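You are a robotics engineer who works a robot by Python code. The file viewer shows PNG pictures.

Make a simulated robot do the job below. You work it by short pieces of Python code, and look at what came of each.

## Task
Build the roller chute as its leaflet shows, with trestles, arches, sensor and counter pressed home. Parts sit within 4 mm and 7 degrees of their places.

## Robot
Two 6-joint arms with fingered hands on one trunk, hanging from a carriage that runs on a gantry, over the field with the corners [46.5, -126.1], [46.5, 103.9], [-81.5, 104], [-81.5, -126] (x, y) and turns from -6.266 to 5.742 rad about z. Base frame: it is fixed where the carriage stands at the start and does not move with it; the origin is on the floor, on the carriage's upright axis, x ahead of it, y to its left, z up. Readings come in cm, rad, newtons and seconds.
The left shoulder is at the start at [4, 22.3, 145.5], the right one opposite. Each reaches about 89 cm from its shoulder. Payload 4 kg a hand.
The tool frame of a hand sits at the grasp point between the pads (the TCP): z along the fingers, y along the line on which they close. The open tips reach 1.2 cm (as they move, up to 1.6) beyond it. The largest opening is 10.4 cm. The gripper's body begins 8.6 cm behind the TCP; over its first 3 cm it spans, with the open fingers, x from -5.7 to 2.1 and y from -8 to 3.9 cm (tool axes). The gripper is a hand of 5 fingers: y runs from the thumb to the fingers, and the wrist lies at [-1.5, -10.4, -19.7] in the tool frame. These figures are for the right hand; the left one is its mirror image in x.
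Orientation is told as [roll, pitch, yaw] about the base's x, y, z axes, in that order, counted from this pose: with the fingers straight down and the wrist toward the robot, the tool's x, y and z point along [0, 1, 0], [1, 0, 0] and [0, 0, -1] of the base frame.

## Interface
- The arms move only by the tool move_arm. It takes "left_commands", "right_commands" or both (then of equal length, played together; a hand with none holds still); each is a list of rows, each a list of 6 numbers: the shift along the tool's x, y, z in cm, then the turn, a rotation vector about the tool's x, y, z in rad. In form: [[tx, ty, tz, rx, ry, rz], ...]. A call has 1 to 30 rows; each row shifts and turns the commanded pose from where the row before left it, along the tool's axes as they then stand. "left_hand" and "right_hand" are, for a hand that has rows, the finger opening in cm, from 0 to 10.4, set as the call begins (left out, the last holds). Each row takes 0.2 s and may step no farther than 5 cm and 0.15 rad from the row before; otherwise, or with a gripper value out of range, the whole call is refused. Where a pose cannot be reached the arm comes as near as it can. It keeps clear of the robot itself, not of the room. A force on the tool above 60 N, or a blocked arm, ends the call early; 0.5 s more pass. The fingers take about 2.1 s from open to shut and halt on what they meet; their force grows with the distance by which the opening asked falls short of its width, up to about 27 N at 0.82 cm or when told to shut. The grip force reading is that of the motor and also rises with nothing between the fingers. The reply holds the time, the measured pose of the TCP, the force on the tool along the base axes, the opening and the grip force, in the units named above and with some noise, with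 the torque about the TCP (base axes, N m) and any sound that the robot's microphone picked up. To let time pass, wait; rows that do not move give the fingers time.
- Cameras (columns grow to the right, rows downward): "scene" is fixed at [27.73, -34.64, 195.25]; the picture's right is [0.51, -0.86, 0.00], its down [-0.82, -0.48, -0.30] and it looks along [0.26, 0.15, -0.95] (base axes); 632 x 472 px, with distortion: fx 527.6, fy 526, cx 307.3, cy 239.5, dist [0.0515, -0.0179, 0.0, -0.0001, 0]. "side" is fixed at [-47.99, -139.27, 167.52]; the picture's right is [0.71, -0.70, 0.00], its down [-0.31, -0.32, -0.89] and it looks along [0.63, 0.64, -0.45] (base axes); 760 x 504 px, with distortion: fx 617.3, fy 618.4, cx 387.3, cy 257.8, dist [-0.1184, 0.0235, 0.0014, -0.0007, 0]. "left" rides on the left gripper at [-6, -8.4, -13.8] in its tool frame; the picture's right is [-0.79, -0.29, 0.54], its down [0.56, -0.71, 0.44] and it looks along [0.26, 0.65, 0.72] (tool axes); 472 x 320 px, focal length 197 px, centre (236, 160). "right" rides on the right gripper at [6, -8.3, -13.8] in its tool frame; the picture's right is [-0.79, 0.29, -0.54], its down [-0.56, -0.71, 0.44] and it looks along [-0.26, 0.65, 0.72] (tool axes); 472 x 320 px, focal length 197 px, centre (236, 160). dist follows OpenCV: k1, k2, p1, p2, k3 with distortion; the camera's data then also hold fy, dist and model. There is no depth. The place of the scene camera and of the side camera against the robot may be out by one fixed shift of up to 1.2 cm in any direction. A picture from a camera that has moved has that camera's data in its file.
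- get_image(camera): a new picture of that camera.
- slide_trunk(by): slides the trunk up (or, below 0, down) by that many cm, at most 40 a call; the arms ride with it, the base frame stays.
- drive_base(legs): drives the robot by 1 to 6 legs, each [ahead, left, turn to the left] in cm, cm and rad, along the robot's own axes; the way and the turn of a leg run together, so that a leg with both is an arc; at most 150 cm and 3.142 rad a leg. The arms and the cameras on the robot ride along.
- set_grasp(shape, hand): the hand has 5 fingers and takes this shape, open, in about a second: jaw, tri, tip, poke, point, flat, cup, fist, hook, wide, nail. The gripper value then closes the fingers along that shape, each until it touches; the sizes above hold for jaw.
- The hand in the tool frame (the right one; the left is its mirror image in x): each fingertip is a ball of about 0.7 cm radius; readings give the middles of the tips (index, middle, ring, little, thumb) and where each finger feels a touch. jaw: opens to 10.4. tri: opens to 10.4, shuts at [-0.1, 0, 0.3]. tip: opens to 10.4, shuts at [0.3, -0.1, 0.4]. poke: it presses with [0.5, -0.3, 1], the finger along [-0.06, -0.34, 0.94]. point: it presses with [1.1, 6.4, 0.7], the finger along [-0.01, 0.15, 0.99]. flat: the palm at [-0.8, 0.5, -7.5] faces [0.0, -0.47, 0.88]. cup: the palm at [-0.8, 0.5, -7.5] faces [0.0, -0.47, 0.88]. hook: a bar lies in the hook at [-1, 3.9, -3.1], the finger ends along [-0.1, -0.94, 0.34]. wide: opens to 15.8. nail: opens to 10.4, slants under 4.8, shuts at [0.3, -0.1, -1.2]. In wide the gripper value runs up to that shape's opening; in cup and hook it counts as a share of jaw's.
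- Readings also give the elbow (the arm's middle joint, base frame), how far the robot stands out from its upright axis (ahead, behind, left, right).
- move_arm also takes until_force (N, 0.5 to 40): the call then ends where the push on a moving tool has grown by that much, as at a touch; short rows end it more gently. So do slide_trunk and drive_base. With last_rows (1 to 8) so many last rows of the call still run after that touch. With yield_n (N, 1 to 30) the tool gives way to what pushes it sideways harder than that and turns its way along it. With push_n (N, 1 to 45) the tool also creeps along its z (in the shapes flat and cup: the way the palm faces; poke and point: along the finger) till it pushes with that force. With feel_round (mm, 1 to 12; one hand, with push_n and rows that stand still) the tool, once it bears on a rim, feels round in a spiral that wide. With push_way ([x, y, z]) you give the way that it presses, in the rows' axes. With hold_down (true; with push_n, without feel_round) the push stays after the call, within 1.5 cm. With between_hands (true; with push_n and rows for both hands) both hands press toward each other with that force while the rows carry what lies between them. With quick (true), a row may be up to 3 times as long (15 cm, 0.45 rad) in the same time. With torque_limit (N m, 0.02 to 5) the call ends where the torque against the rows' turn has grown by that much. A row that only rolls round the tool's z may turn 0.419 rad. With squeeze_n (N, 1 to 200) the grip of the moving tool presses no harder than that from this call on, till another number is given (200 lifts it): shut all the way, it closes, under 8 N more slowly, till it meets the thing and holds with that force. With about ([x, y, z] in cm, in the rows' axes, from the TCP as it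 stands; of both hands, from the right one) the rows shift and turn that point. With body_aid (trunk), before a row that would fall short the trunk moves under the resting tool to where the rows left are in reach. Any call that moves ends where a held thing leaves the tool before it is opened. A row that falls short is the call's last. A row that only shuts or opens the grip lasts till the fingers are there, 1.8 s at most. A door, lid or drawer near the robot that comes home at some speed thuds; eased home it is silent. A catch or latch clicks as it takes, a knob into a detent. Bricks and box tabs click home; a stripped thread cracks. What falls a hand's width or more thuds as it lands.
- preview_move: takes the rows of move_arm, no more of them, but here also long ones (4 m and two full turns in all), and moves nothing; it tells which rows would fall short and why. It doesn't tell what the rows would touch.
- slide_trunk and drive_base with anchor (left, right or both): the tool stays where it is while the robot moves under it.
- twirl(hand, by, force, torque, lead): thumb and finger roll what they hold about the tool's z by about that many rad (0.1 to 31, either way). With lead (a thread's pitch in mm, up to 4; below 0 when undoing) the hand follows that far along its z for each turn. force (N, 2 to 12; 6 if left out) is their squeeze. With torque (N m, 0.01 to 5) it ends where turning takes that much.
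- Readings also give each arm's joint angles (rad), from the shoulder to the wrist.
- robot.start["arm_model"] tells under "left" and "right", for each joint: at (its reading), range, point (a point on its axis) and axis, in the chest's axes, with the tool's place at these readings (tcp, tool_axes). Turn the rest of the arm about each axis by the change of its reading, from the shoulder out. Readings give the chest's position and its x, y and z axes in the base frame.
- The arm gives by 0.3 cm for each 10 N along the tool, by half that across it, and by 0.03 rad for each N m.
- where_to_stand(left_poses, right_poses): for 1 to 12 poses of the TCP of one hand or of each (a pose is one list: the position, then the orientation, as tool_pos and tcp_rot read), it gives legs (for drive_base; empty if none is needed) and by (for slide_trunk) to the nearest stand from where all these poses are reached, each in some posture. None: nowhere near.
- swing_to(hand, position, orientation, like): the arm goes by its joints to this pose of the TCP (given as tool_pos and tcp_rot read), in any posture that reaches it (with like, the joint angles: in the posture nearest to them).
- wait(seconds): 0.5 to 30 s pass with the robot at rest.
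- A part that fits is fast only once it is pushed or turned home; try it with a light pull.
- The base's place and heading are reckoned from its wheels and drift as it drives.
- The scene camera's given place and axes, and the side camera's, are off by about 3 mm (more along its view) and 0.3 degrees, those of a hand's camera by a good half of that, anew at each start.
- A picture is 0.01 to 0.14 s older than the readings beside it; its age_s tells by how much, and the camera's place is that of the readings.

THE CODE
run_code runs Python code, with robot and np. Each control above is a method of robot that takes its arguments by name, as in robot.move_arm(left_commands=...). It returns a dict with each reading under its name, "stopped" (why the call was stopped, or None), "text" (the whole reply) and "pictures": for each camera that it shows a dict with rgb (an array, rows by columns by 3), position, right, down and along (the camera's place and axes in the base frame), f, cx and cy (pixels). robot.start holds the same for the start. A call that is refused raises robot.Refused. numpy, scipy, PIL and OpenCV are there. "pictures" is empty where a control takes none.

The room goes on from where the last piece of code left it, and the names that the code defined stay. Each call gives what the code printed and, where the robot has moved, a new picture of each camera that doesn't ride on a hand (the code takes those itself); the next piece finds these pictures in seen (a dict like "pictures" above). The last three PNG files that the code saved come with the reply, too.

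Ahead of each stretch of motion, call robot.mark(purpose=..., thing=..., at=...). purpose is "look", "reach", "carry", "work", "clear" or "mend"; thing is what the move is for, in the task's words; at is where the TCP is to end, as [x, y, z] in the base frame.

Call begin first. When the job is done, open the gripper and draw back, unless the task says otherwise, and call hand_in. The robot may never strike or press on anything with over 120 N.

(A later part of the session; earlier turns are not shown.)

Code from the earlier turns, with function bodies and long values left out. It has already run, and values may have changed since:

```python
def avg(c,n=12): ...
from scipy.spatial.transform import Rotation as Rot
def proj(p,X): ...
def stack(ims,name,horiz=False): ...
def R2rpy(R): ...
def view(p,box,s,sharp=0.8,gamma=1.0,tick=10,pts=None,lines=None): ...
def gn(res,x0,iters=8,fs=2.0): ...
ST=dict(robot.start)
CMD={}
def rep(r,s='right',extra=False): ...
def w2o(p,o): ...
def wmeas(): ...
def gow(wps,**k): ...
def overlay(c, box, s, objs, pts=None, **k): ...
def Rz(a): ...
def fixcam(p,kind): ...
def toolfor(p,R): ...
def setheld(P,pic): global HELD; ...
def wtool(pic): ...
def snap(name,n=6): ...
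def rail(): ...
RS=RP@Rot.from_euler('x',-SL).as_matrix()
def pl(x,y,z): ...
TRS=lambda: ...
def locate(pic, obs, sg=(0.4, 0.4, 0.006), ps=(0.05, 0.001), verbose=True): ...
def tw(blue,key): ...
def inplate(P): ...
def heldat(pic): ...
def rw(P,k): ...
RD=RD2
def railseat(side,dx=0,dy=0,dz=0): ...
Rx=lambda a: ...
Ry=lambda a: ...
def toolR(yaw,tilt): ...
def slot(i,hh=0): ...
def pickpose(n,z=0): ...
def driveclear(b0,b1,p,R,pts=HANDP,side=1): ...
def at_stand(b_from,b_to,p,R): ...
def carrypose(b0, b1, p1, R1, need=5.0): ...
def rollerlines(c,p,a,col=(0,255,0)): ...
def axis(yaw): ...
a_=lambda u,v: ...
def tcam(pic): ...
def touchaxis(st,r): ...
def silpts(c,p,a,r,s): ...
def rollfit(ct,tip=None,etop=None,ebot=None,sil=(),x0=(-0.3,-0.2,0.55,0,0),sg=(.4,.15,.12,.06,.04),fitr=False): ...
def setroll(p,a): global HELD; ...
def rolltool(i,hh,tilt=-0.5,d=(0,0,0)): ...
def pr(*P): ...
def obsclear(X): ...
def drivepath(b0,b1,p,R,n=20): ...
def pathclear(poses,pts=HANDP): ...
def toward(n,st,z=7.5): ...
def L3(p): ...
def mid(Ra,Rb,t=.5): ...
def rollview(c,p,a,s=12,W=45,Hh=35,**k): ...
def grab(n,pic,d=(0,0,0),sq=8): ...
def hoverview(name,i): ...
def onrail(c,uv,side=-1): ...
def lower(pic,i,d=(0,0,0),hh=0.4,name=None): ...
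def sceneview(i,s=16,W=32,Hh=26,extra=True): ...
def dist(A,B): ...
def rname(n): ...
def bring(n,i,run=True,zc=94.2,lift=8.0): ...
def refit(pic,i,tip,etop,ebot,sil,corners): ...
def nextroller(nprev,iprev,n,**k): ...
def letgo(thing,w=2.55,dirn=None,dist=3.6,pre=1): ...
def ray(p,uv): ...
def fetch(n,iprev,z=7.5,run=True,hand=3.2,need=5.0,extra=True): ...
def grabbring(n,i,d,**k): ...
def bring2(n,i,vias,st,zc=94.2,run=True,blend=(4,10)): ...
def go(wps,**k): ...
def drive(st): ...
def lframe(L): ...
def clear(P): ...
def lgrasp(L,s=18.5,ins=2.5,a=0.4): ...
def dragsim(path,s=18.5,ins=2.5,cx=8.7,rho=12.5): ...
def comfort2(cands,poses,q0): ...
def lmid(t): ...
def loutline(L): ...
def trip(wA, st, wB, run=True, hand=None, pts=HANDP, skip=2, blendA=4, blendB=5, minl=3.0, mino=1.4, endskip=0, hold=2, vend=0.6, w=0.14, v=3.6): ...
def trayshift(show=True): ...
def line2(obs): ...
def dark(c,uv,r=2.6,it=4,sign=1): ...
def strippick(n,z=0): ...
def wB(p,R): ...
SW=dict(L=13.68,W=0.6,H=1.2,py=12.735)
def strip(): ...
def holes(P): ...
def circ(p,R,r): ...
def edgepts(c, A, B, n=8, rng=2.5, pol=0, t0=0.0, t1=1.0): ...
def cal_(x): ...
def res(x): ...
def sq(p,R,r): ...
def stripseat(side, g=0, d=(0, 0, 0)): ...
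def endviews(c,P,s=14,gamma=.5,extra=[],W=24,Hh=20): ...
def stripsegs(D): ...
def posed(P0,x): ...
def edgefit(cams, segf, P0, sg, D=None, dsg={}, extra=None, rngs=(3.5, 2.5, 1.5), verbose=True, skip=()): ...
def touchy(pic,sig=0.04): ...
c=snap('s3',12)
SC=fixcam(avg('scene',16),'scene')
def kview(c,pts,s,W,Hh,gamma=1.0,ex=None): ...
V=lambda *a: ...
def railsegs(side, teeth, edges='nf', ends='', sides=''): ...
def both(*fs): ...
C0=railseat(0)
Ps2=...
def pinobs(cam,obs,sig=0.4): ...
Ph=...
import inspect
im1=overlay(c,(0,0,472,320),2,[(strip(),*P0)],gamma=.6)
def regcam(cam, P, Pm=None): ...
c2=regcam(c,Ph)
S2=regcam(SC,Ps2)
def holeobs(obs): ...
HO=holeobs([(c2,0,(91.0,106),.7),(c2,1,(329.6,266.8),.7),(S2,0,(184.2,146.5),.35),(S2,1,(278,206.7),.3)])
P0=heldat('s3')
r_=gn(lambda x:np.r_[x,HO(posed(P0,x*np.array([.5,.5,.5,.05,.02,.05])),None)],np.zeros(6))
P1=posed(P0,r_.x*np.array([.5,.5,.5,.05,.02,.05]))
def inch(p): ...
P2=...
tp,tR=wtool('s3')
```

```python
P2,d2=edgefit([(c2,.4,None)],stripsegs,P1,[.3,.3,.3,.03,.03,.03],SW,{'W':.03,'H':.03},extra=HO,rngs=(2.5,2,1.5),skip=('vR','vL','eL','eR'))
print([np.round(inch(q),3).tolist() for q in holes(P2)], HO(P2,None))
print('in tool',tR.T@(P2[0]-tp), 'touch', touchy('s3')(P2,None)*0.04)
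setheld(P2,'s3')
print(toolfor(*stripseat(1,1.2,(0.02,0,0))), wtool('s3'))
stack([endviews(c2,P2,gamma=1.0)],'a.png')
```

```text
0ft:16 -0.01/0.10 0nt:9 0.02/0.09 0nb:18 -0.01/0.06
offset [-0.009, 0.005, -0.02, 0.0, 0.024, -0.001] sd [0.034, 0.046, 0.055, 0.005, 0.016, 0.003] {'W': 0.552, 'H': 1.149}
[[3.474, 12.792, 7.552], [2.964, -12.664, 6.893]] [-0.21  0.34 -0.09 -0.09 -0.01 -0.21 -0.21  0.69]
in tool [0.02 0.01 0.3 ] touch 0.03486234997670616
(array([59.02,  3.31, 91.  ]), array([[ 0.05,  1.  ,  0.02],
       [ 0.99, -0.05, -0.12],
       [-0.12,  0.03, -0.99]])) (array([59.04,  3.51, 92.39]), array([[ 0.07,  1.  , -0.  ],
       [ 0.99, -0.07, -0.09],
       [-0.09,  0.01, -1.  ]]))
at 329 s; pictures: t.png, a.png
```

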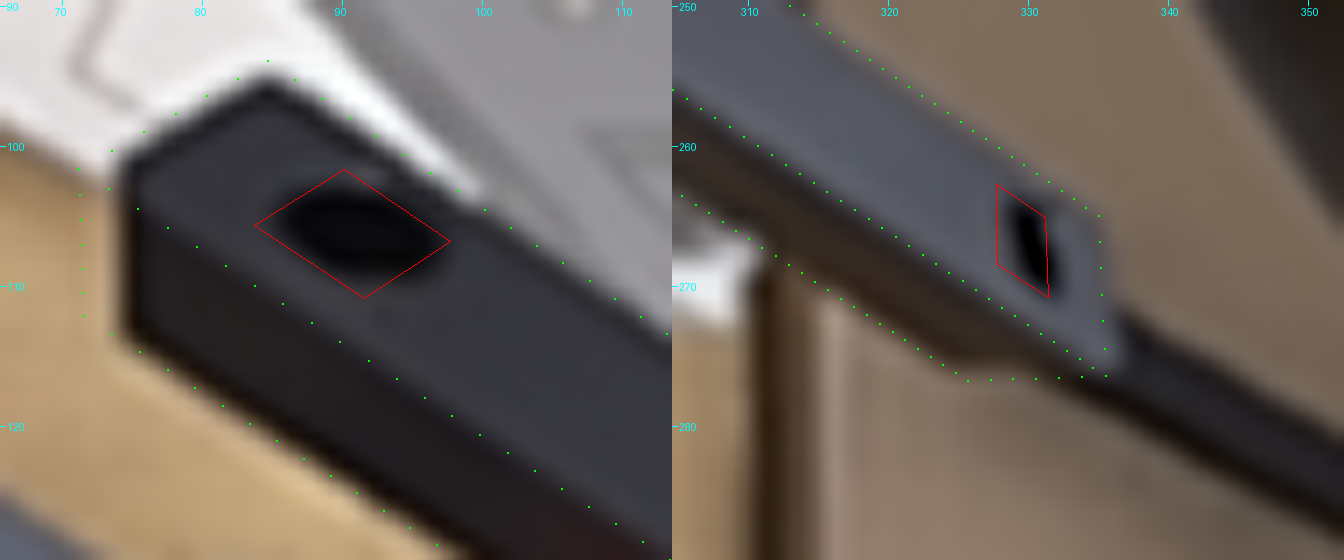

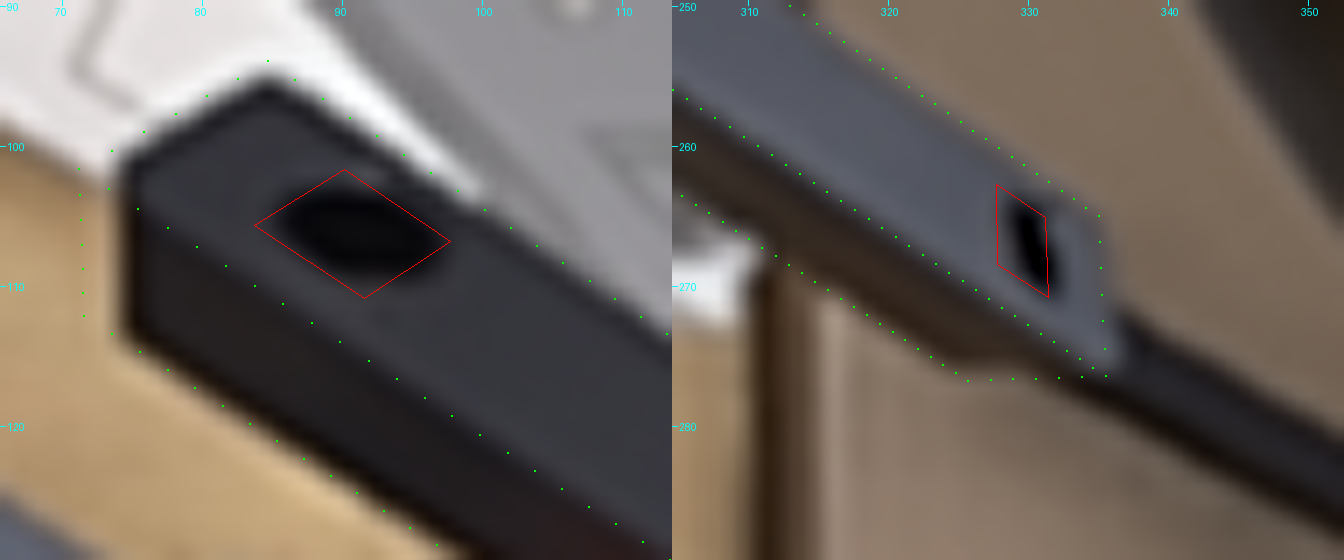

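```python
SW['L']=13.56
CMD['right']=w2o(*wtool('s3'))
tgt=toolfor(*stripseat(1,1.15,(0.02,0,0)))
robot.mark(purpose='carry',thing='black strip',at=L3(w2o(*toolfor(*stripseat(1,0)))[0]))
r=gow([tgt],v=1.0,w=0.05,hold=2)
c=snap('s4'); SC=fixcam(avg('scene',8),'scene')
P0=heldat('s4'); print([np.round(inch(q),3).tolist() for q in holes(P0)])
overlay(c,(0,40,400,320),3,[(strip(),*P0)],gamma=.7).save('a.png')
stack([endviews(c,P0,gamma=.8),endviews(SC,P0,s=28,W=12,Hh=10,gamma=.8)],'b.png')
```

```text
t 329.6 stop None pos [58.88, 3.44, 90.86] rot [-0.119, -0.021, -0.045] F [-0.4, 0.6, 0.2] T [-0.05, 0.0, -0.01] w 0.66 g 9.7 q [ 0.61 -0.02  0.65 -0.73 -1.1   1.31]
    right_mean force [0.62, 0.41, -0.59]
    right_touch [[0.66, 0.56, 0.38], [-0.96, 0.51, 0.33], None, None, [-0.03, -0.48, 0.33]]
    right joints allow a turn about the tool's z of [0.175, -1.92]
   err mm [-0.49  0.97 -0.76] mrad [-0.62  4.87  4.99]
[[3.094, 12.835, 5.694], [3.232, -12.634, 5.718]]
at 330 s; pictures: scene, side, a.png, t.png, b.png
```

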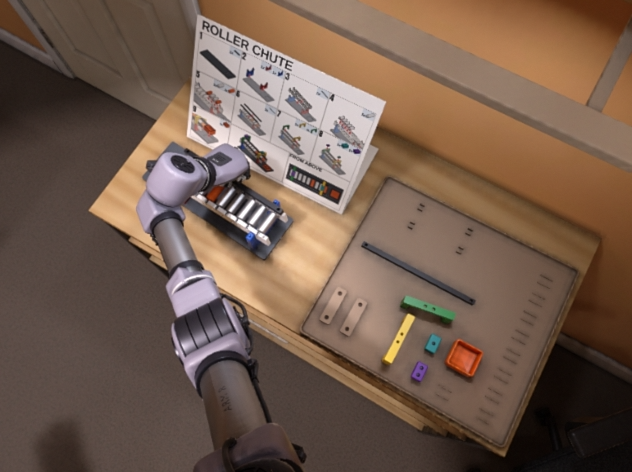

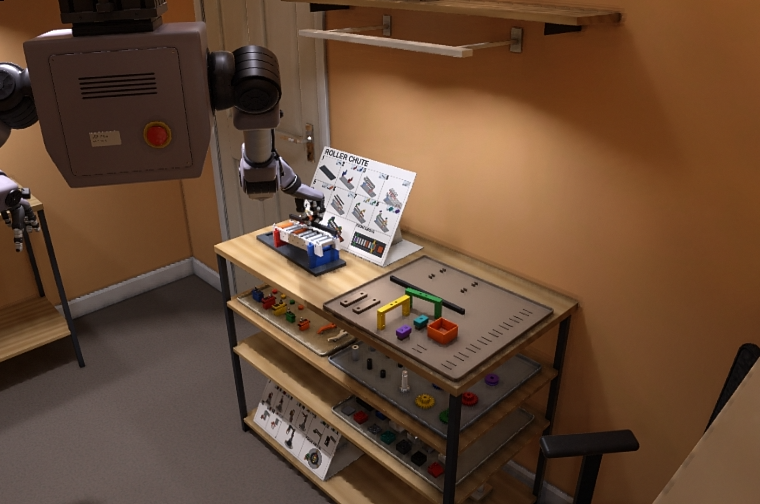

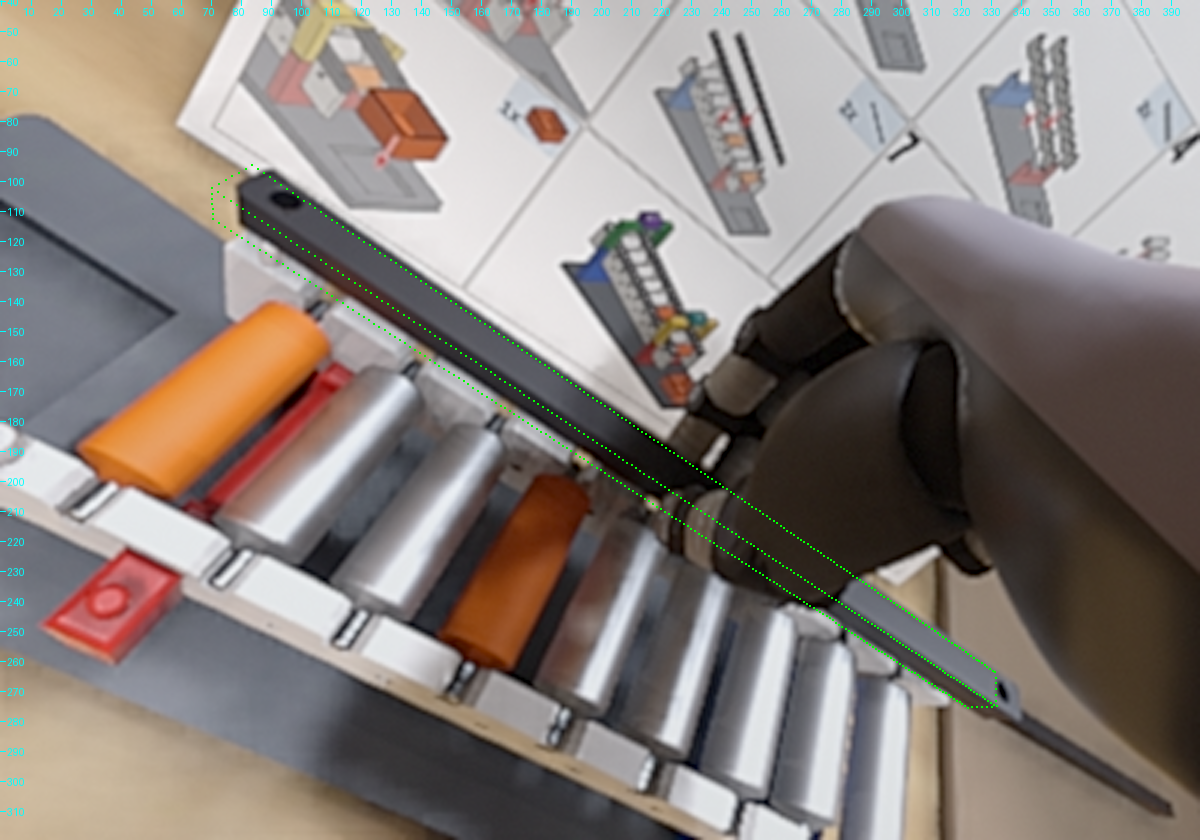

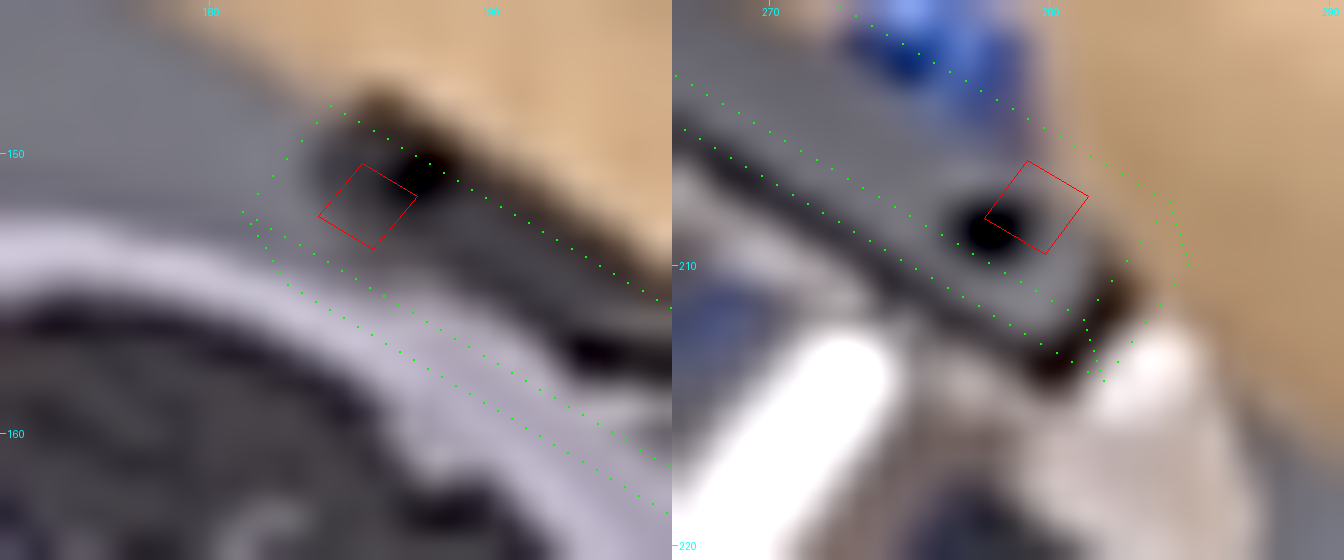

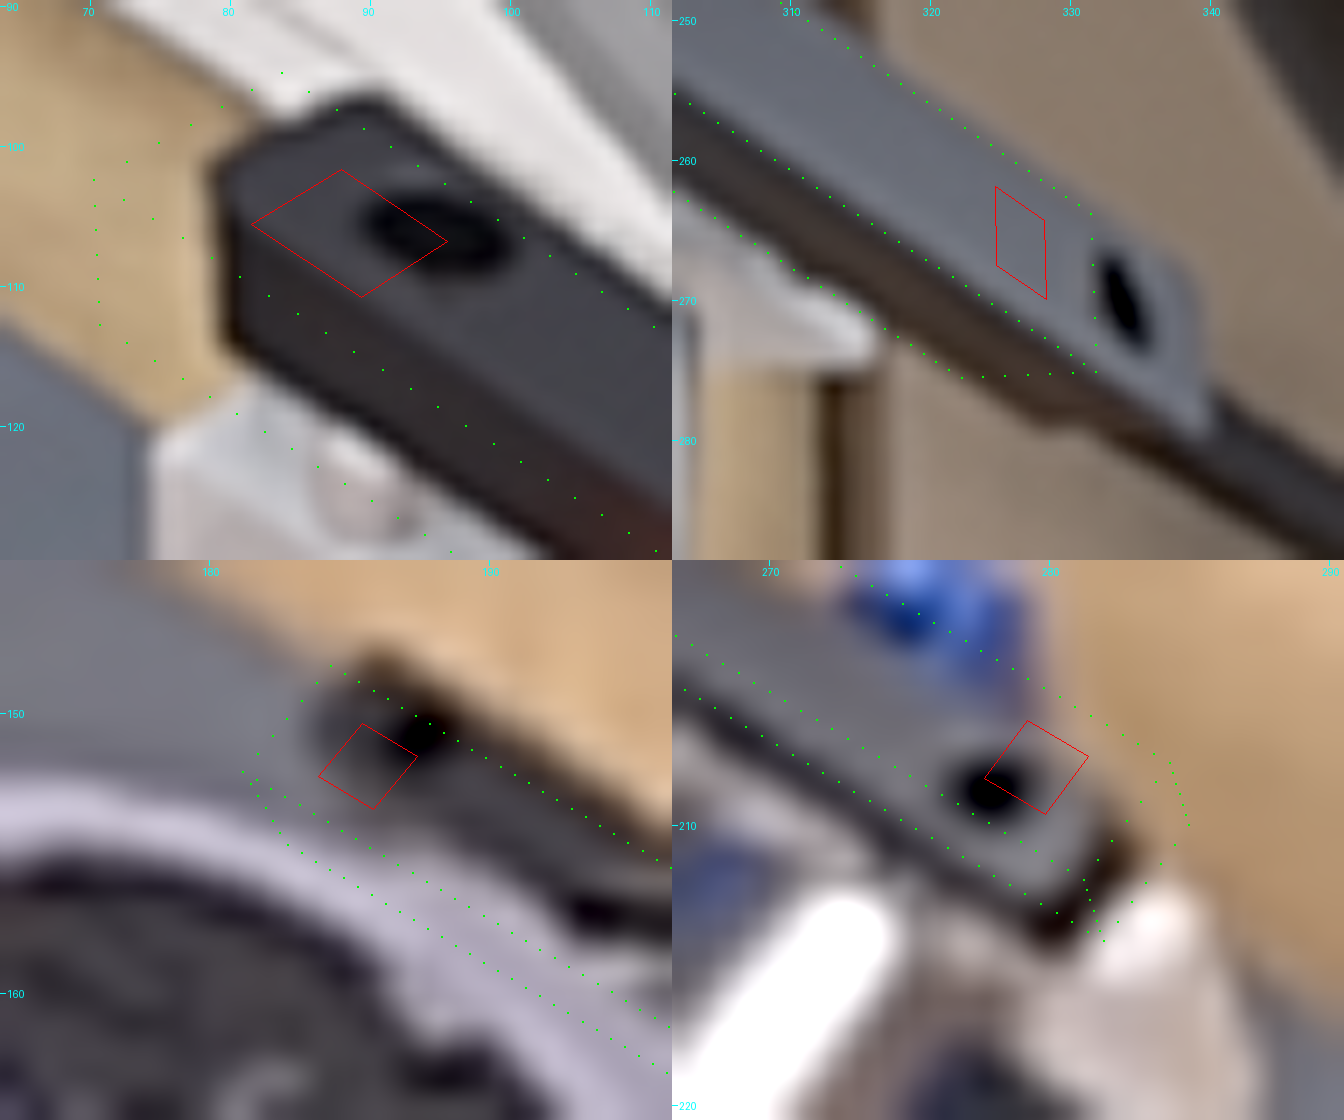

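```python
def hl(cam,a,b): return np.round(dark(cam,a,5),2),np.round(dark(cam,b,3),2)
print(hl(c,(94.8,106.3),(333.7,270.3)))
for i in range(3):
    r=robot.wait(seconds=0.5); rep(r)
    cc=snap('tmp',2); print(hl(cc,(94.8,106.3),(333.7,270.3)), r['right_fingertips'] if 'right_fingertips' in r else '')
print([k for k in r if k.startswith('right')])
```

```text
(array([ 95.  , 106.39]), array([333.69, 270.18]))
t 330.1 stop None pos [58.9, 3.42, 90.85] rot [-0.119, -0.023, -0.045] F [0.1, 0.0, -0.7] T [0.02, -0.01, 0.0] w 0.66 g 10.2 q [ 0.61 -0.01  0.65 -0.73 -1.1   1.31]
    right_mean force [0.15, 0.53, -0.04]
    right_touch [[0.68, 0.64, 0.36], [-0.97, 0.5, 0.36], None, None, [0.03, -0.58, 0.32]]
(array([ 94.91, 106.36]), array([333.71, 270.14])) [[0.62, 1.01, 0.42], [-1.01, 1.09, 0.34], [-2.72, -0.36, -6.54], [-4.34, -0.75, -7.01], [0.01, -1.14, 0.33]]
t 330.6 stop None pos [58.9, 3.41, 90.85] rot [-0.12, -0.02, -0.046] F [0.1, -0.7, -0.4] T [0.01, 0.0, -0.01] w 0.66 g 10.2 q [ 0.61 -0.01  0.65 -0.73 -1.1   1.31]
    right_mean force [-0.15, 0.35, -0.56]
    right_touch [[0.66, 0.62, 0.42], [-0.97, 0.51, 0.3], None, None, [-0.05, -0.46, 0.3]]
(array([ 94.89, 106.36]), array([333.72, 270.15])) [[0.62, 1.01, 0.42], [-1.01, 1.09, 0.34], [-2.72, -0.36, -6.54], [-4.34, -0.75, -7.01], [0.01, -1.14, 0.33]]
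t 331.1 stop None pos [58.9, 3.42, 90.85] rot [-0.12, -0.02, -0.046] F [-0.4, 0.5, -0.3] T [0.0, -0.01, 0.03] w 0.66 g 9.5 q [ 0.61 -0.01  0.65 -0.73 -1.1   1.31]
    right_mean force [-0.04, -0.25, -0.05]
    right_touch [[0.72, 0.52, 0.34], [-0.93, 0.55, 0.31], None, None, [0.0, -0.5, 0.25]]
(array([ 94.94, 106.37]), array([333.72, 270.16])) [[0.62, 1.01, 0.42], [-1.01, 1.09, 0.34], [-2.72, -0.36, -6.54], [-4.34, -0.75, -7.01], [0.01, -1.14, 0.33]]
['right_tool_pos', 'right_tcp_rot', 'right_contact_force', 'right_mean force', 'right_torque', 'right_width', 'right_finger_force', 'right_shape', 'right_fingertips', 'right_touch', 'right_joint angles', 'right_elbow']
at 331 s; pictures: scene, side
```

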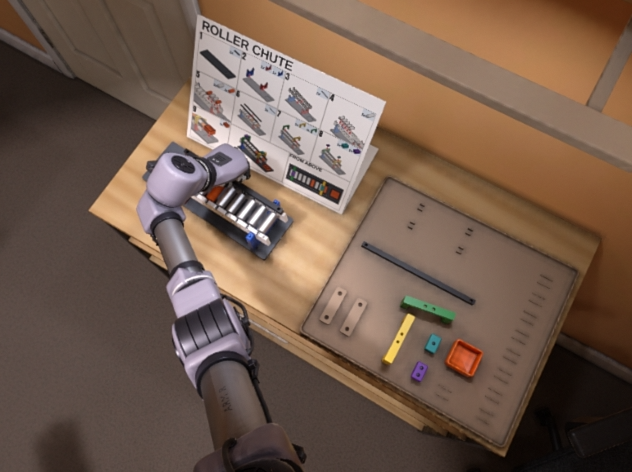

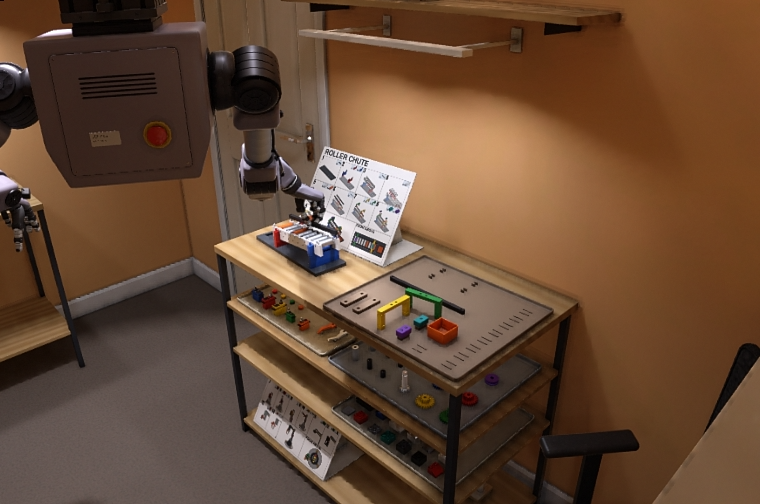

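```python
c=snap('s4'); SC=fixcam(avg('scene',8),'scene')
Dr={**RD,'T':.446,'L':13.63,'dx1':.05,'dx-1':-.048}
Ph,_=edgefit([(c,.4,None)],both(railsegs(-1,range(1,9),'nf'),railsegs(1,[8,9],'n','L')),C0,[.2,.2,.2,.004,.004,.004],Dr,{},rngs=(3.5,2.5,1.5))
def railbox(): return [([s*3.22-.446,-13.63,0],[s*3.22+.446,13.63,RD['H']]) for s in(1,-1)]
def pinlines(P): return [(np.array([P[0]+P[1]@V(s*3.22,e*RD['py'],RD['H']+k) for k in(0,.86)]),(255,0,0)) for s in(1,-1) for e in(1,-1)]
overlay(c,(0,80,340,320),4,[(railbox(),*Ph)],gamma=.8,lines=pinlines(Ph)).save('a.png')
overlay(SC,(170,135,300,245),9,[(railbox(),*Ps2)],gamma=.8,lines=pinlines(Ps2)).save('b.png')
print(dark(SC,(187.4,150.8),2.2),dark(SC,(277.9,208.7),2.2))
```

```text
0f-1:20 0.24/0.13 0n-1:15 -0.33/0.37 0n1:5 -0.09/0.79 0L1:3 -0.01/0.06
offset [0.026, -0.075, -0.089, 0.001, -0.002, 0.002] sd [0.021, 0.029, 0.063, 0.004, 0.004, 0.001] {}
[187.09 151.32] [278.09 208.41]
at 331 s; pictures: a.png, b.png
```

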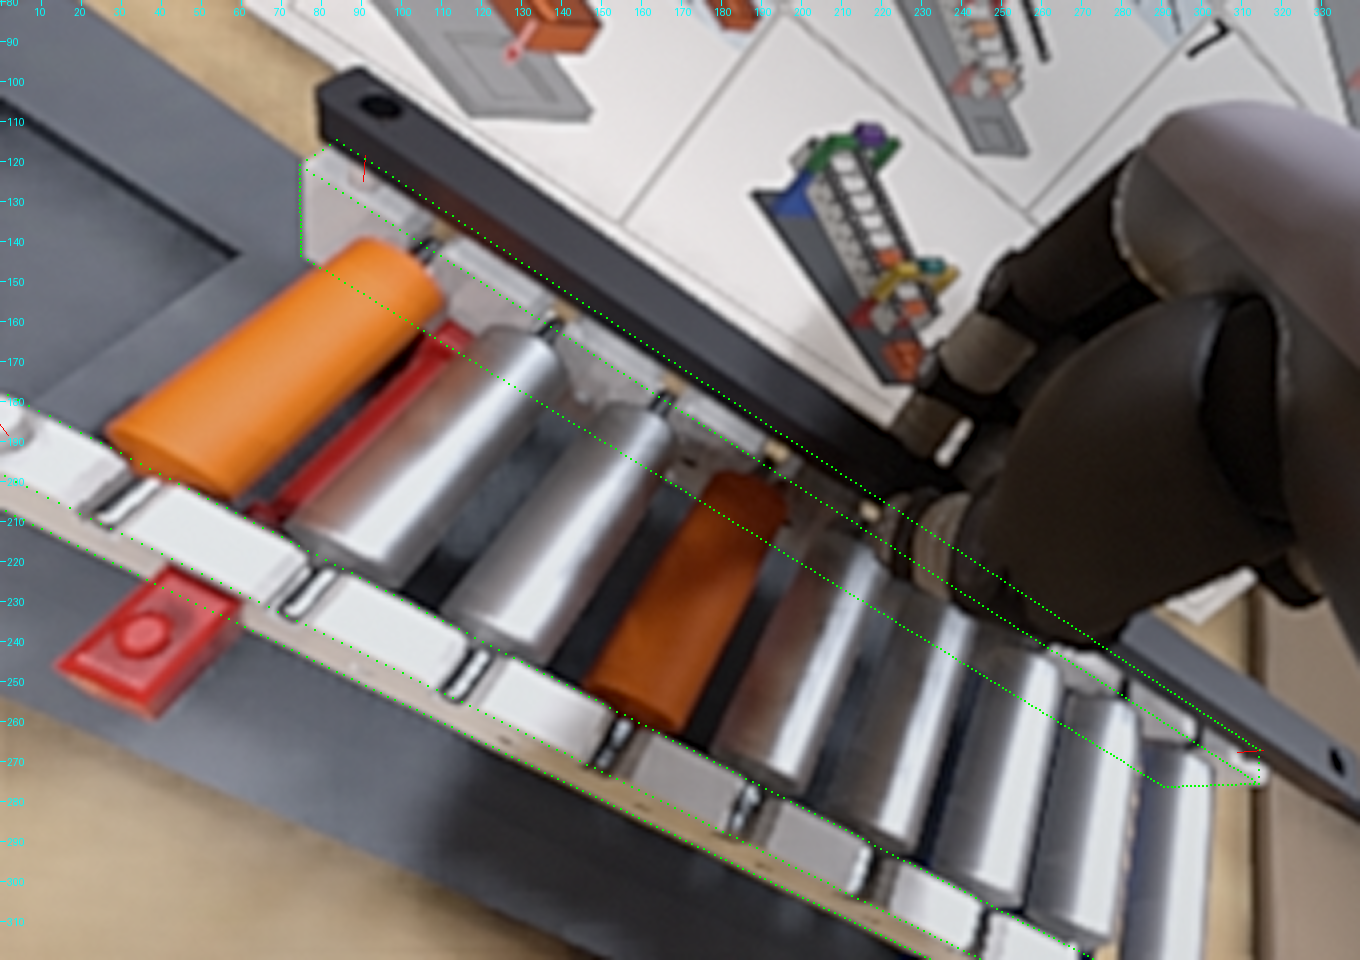

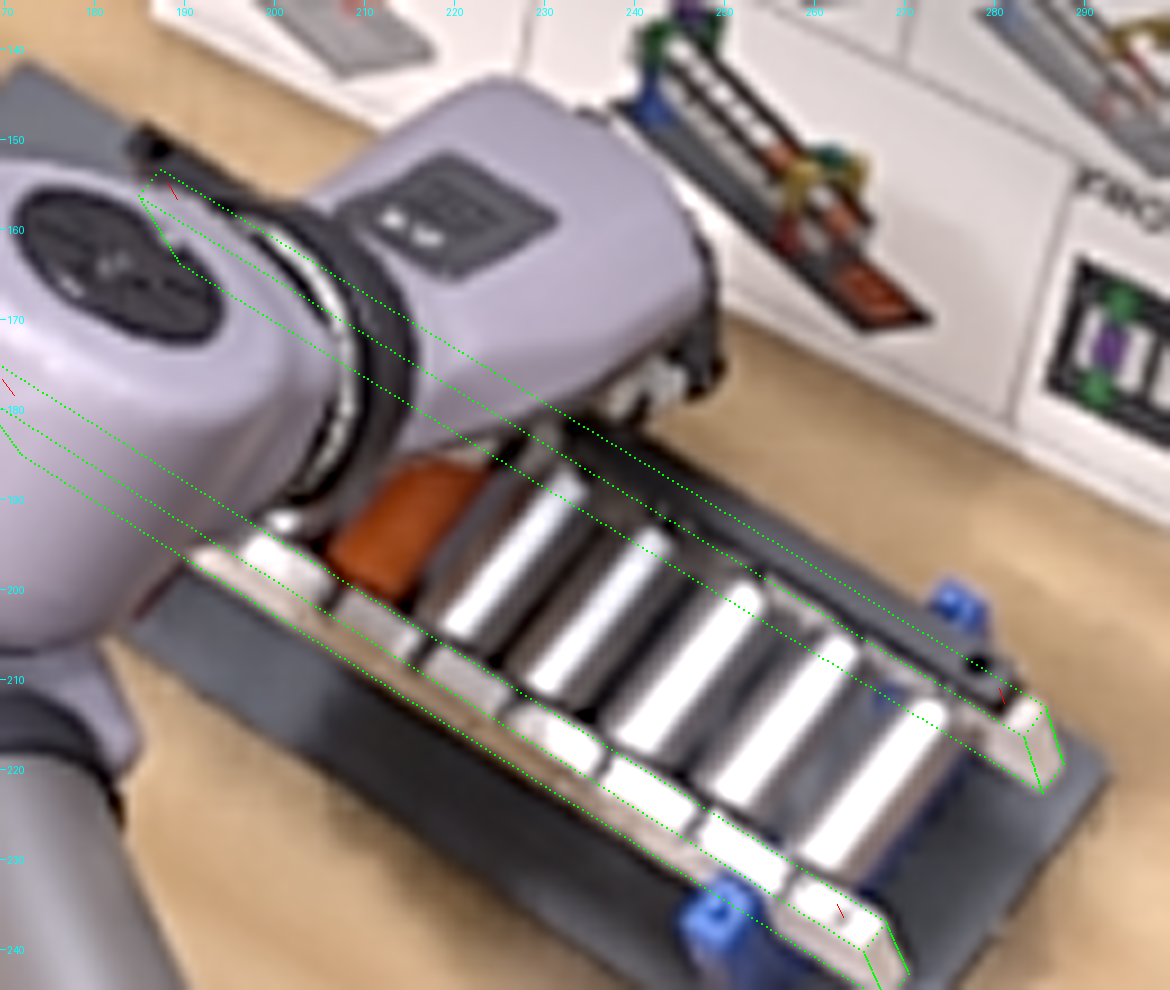

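```python
def fitstrip(pic,cam,Ph,scene,hand_obs,scene_obs,side=1,verbose=True,segf=stripsegs):
    c2=regcam(cam,Ph); S2=regcam(scene,Ps2)
    HO=holeobs([(c2,e,uv,.6) for e,uv in hand_obs]+[(S2,e,uv,sg) for e,uv,sg in scene_obs]); sg=np.array([.5,.5,.5,.05,.02,.05]); P0=heldat(pic)
    r_=gn(lambda x:np.r_[x,HO(posed(P0,x*sg),None)],np.zeros(6)); P1=posed(P0,r_.x*sg)
    P2,d2=edgefit([(c2,.4,None)],segf,P1,[.3,.3,.3,.03,.03,.03],SW,{'W':.02,'H':.02},extra=HO,rngs=(2.5,2,1.5),skip=('vR','vL','eL','eR'))
    for P in(P1,P2): print([np.round(inch(q),3).tolist() for q in holes(P)],'res',HO(P,None))
    tp,tR=wtool(pic); print('in tool',tR.T@(P2[0]-tp), Rot.from_matrix(np.array([[0,1,0],[1,0,0],[0,0,-1.]]).T@tR.T@P2[1]).as_rotvec() if 'Rot' in globals() else '')
    return P2,c2,S2
P2,c2,S2=fitstrip('s4',c,Ph,SC,[(0,(94.7,106.4)),(1,(333.1,270.15))],[(0,(187.09,151.32),.4),(1,(278.09,208.41),.3)])
stack([endviews(c2,P2,gamma=.8),endviews(S2,P2,s=28,W=12,Hh=10,gamma=.8)],'b.png')
```

```text
0ft:15 0.00/0.12 0nt:9 0.02/0.07 0nb:18 -0.02/0.16
offset [0.01, 0.013, -0.004, -0.003, 0.009, -0.0] sd [0.032, 0.045, 0.048, 0.005, 0.014, 0.003] {'W': 0.554, 'H': 1.141}
[[3.467, 12.719, 5.616], [2.835, -12.73, 6.439]] res [-0.16  0.16 -0.01 -0.02  0.09 -0.45  0.14  0.09]
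[[3.481, 12.73, 5.575], [2.842, -12.716, 6.471]] res [-0.21  0.42  0.32 -0.25  0.23 -0.4  -0.05 -0.3 ]
in tool [-0.06 -0.01 -0.03] [-0.02  0.04 -0.05]
at 331 s; pictures: t.png, b.png
```

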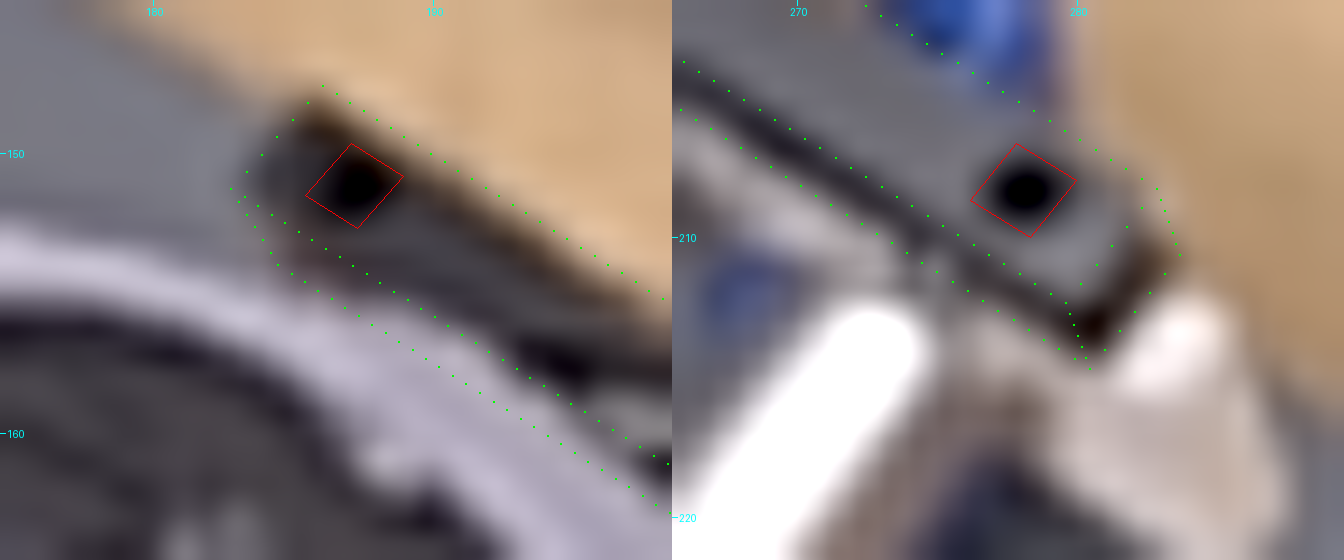

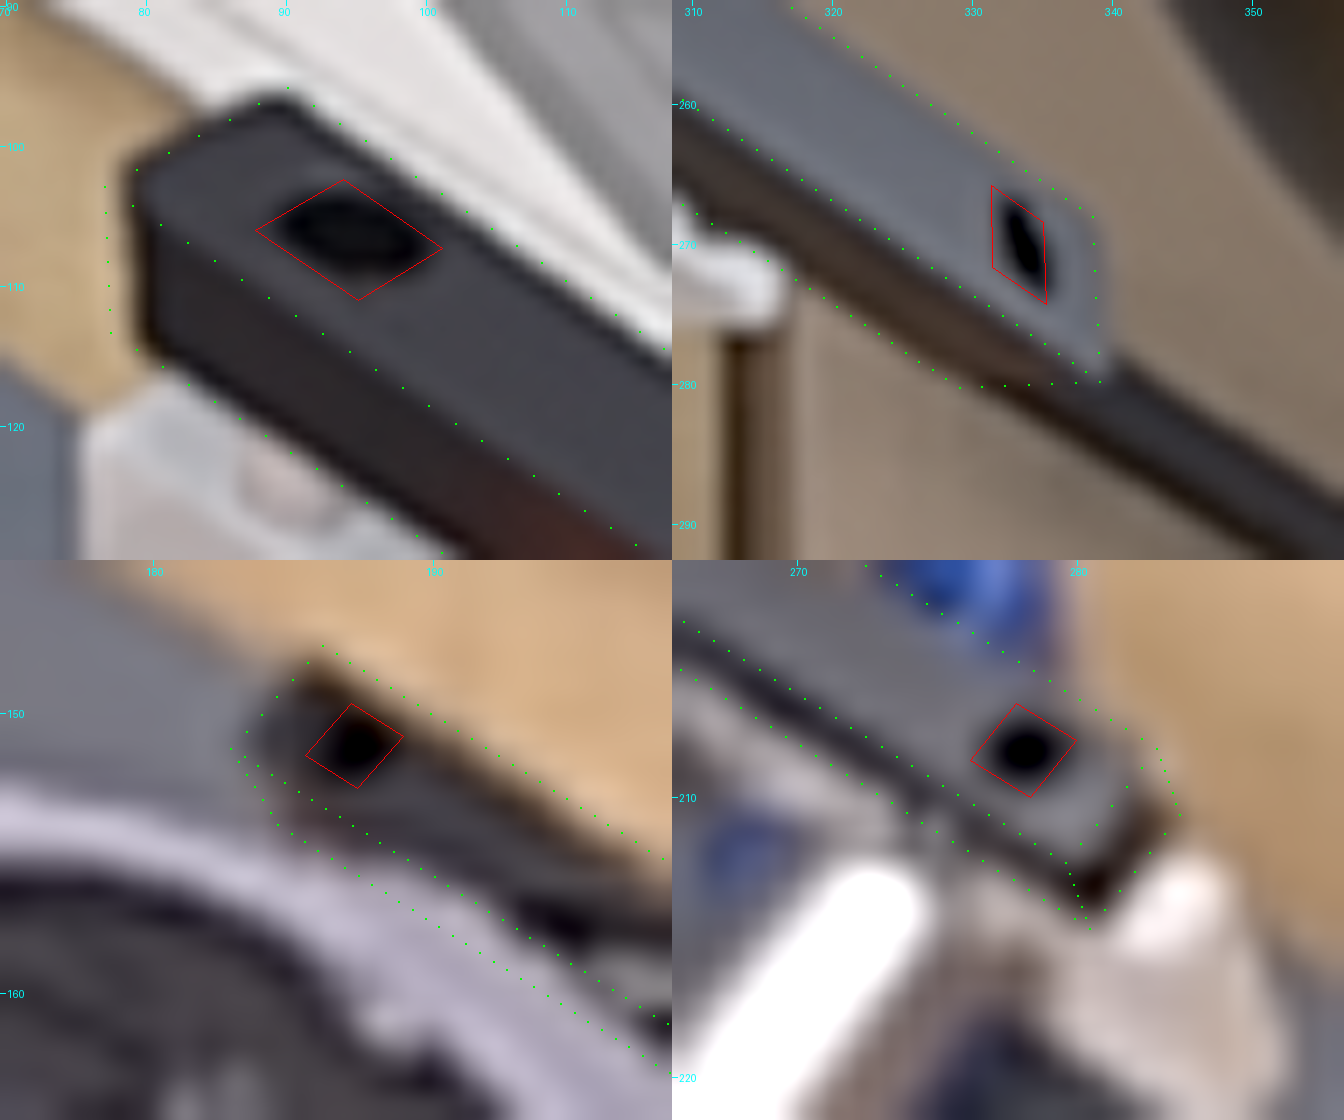

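```python
setheld(P2,'s4'); CMD['right']=w2o(*wtool('s4'))
def stripat(side,gL,gR,dxL=0,dxR=0,dy=0):
    p,R=stripseat(side,(gL+gR)/2,(0.02*side+(dxL+dxR)/2,dy,0)); return p,R@Rx((gL-gR)/25.47)@Rz(-(dxL-dxR)/25.47)
Pt=stripat(1,1.05,1.2); print([np.round(inch(q),3).tolist() for q in holes(Pt)])
r=gow([toolfor(*Pt)],v=0.8,w=0.03,hold=2)
def measure(name,side=1):
    global c,SC,Ph
    c=snap(name); SC=fixcam(avg('scene',8),'scene')
    Ph,_=edgefit([(c,.4,None)],both(railsegs(-1,range(1,9),'nf'),railsegs(1,[8,9],'n','L')),C0,[.2,.2,.2,.004,.004,.004],Dr,{},rngs=(3.5,2.5,1.5))
measure('s5')
hL,hR_=dark(c,(94.8,106.3),6),dark(c,(333.7,270.2),3.5); P0=heldat('s5'); sL,sR=[dark(SC,proj(regcam(SC,Ps2),q)[0],2.2) for q in holes(P0)]
print(hL,hR_,sL,sR,ST['right_fingertips'])
P2,c2,S2=fitstrip('s5',c,Ph,SC,[(0,hL-[.3,0]),(1,hR_-[.6,0])],[(0,sL,.4),(1,sR,.3)])
stack([endviews(c2,P2,gamma=.8),endviews(S2,P2,s=28,W=12,Hh=10,gamma=.8)],'b.png')
```

```text
[[3.22, 12.735, 5.672], [3.22, -12.735, 5.822]]
t 331.9 stop None pos [59.04, 3.38, 90.67] rot [-0.093, -0.036, -0.022] F [-0.7, -0.4, -0.3] T [-0.02, 0.0, 0.02] w 0.66 g 9.9 q [ 0.58 -0.01  0.68 -0.73 -1.07  1.3 ]
    right_mean force [0.48, 0.08, -0.31]
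    right_touch [[0.78, 0.62, 0.35], [-1.05, 0.44, 0.33], None, None, [-0.04, -0.57, 0.22]]
    right joints allow a turn about the tool's z of [0.349, -1.92]
   err mm [0.94 0.34 0.36] mrad [-3.4  -5.2  -4.74]
0f-1:19 0.25/0.13 0n-1:14 -0.35/0.41 0n1:3 -0.35/0.11 0L1:2 -0.00/0.67
offset [0.035, -0.033, -0.009, 0.002, -0.002, 0.001] sd [0.023, 0.038, 0.065, 0.004, 0.004, 0.001] {}
[ 94.88 106.38] [333.72 270.17] [186.75 151.62] [279.77 208.06] [[0.62, 1.01, 0.42], [-1.01, 1.09, 0.34], [-2.72, -0.36, -6.54], [-4.34, -0.75, -7.01], [0.01, -1.14, 0.33]]
0ft:16 0.05/0.31 0nt:9 0.00/0.11 0nb:18 -0.00/0.09
offset [0.011, 0.016, -0.011, -0.003, 0.003, -0.001] sd [0.032, 0.045, 0.048, 0.005, 0.014, 0.003] {'W': 0.554, 'H': 1.139}
[[3.344, 12.728, 5.626], [3.251, -12.741, 5.81]] res [-0.05  0.1   0.11 -0.22 -0.03 -0.26 -0.04  0.28]
[[3.362, 12.743, 5.578], [3.255, -12.726, 5.837]] res [-0.09  0.4   0.33 -0.44  0.14 -0.22 -0.27 -0.06]
in tool [-0.09 -0.02  0.05] [-0.02  0.04 -0.05]
at 332 s; pictures: scene, side, t.png, b.png
```

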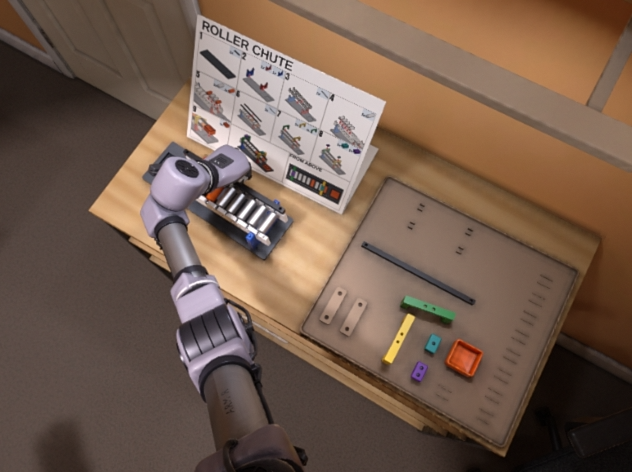

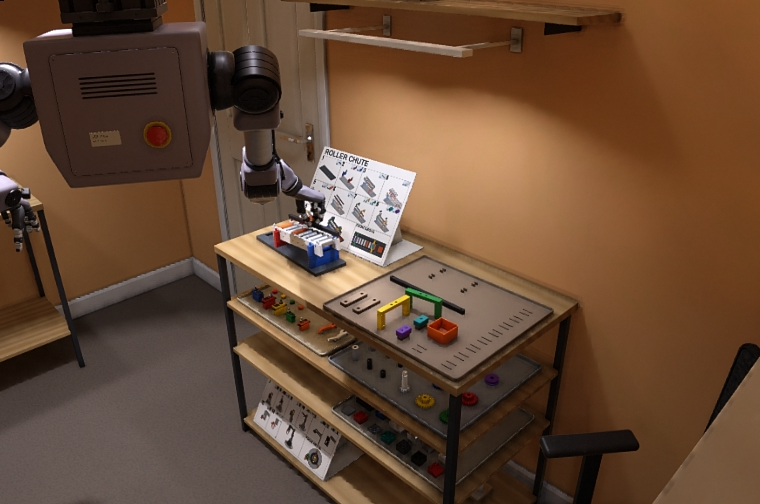

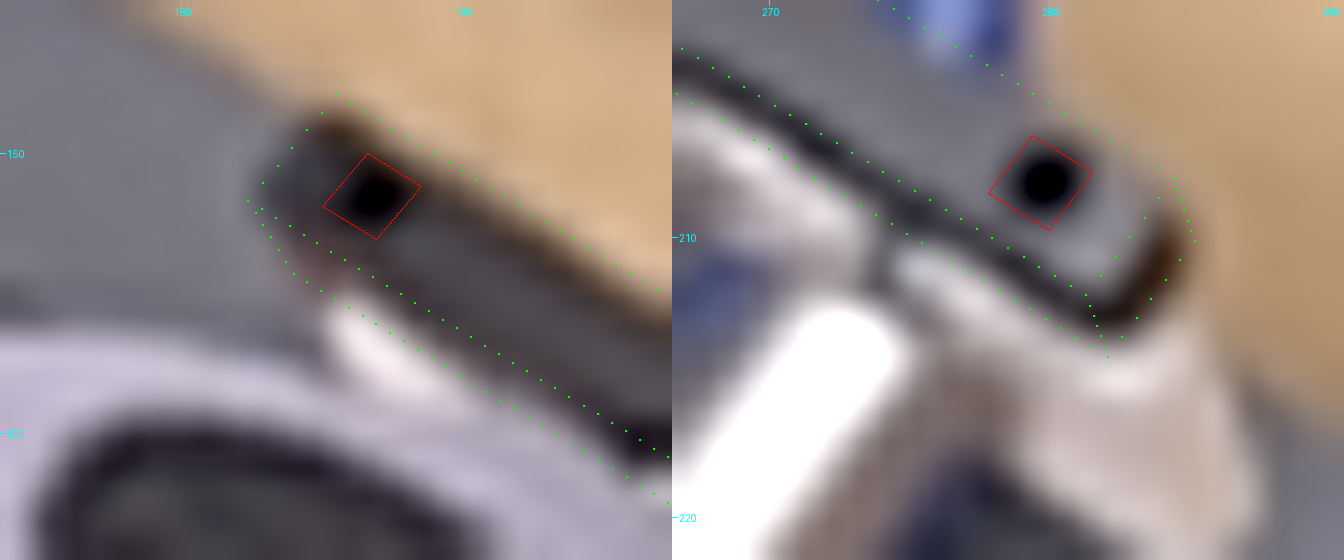

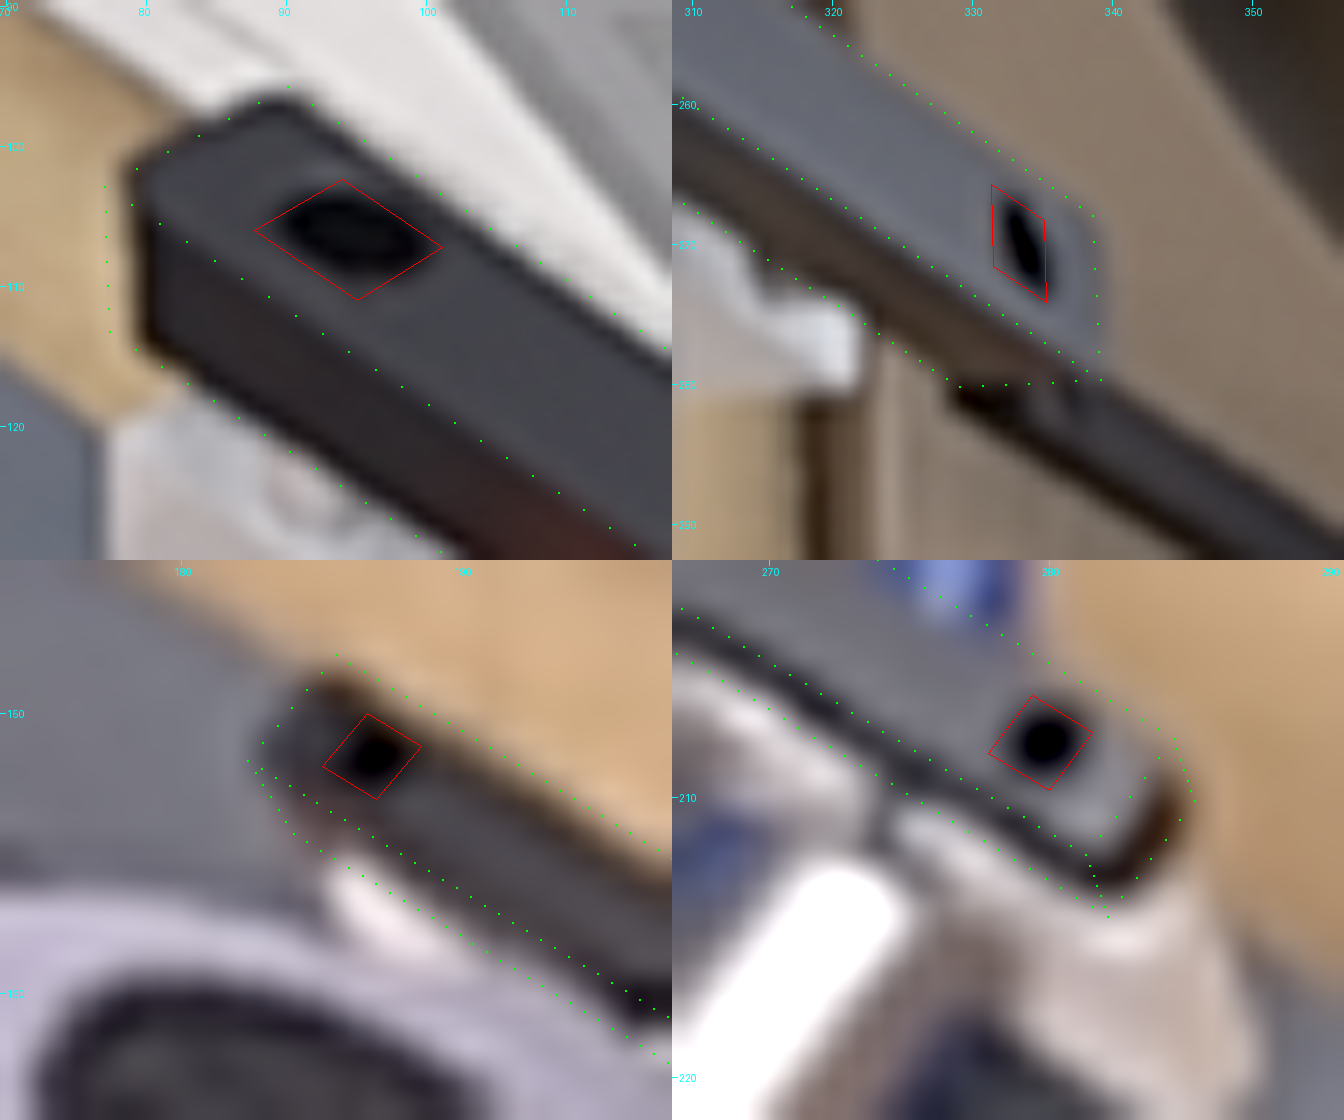

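```python
setheld(P2,'s5'); CMD['right']=w2o(*wtool('s5'))
r=gow([toolfor(*stripat(1,0.97,1.1)),toolfor(*stripat(1,0.25,0.3))],v=0.25,w=0.01,blend=0.05,hold=2,until_force=3)
measure('s6')
hL,hR_=dark(c,(94.8,106.3),6),dark(c,(333.7,270.2),3.5); P0=heldat('s6'); sL,sR=[dark(SC,proj(regcam(SC,Ps2),q)[0],2.2) for q in holes(P0)]
print(hL,hR_,sL,sR,ST['right_fingertips']); print([np.round(inch(q),3).tolist() for q in holes(P0)])
stack([endviews(c,P0,gamma=.8),endviews(regcam(SC,Ps2),P0,s=28,W=12,Hh=10,gamma=.8)],'b.png')
view(c,(0,80,360,320),3,gamma=.7).save('a.png')
```

```text
t 333.3 stop None pos [59.01, 3.23, 89.84] rot [-0.085, -0.031, -0.022] F [0.1, 0.2, 1.1] T [0.03, -0.05, 0.0] w 0.69 g 10.2 q [ 0.58 -0.01  0.65 -0.73 -1.04  1.32]
    right_mean force [-0.33, 0.37, -0.32]
    right_touch [[0.69, 0.57, 0.41], [-0.95, 0.51, 0.29], None, None, [0.05, -0.49, 0.33]]
    right joints allow a turn about the tool's z of [0.349, -1.92]
   err mm [-0.08 -0.8   0.48] mrad [-0.77  3.22 -4.71]
0f-1:19 0.46/0.34 0n-1:13 -0.53/0.26 0n1:5 -0.40/0.54 0L1:1 0.03/0.00
offset [0.027, 0.1, 0.022, 0.005, -0.004, 0.0] sd [0.024, 0.039, 0.064, 0.004, 0.004, 0.001] {}
[ 95.03 106.09] [334.32 270.36] [187.15 153.27] [279.29 209.12] [[0.62, 1.01, 0.42], [-1.01, 1.09, 0.34], [-2.72, -0.36, -6.54], [-4.34, -0.75, -7.01], [0.01, -1.14, 0.33]]
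[[3.273, 12.65, 4.899], [3.162, -12.82, 4.975]]
at 333 s; pictures: scene, side, t.png, b.png, a.png
```

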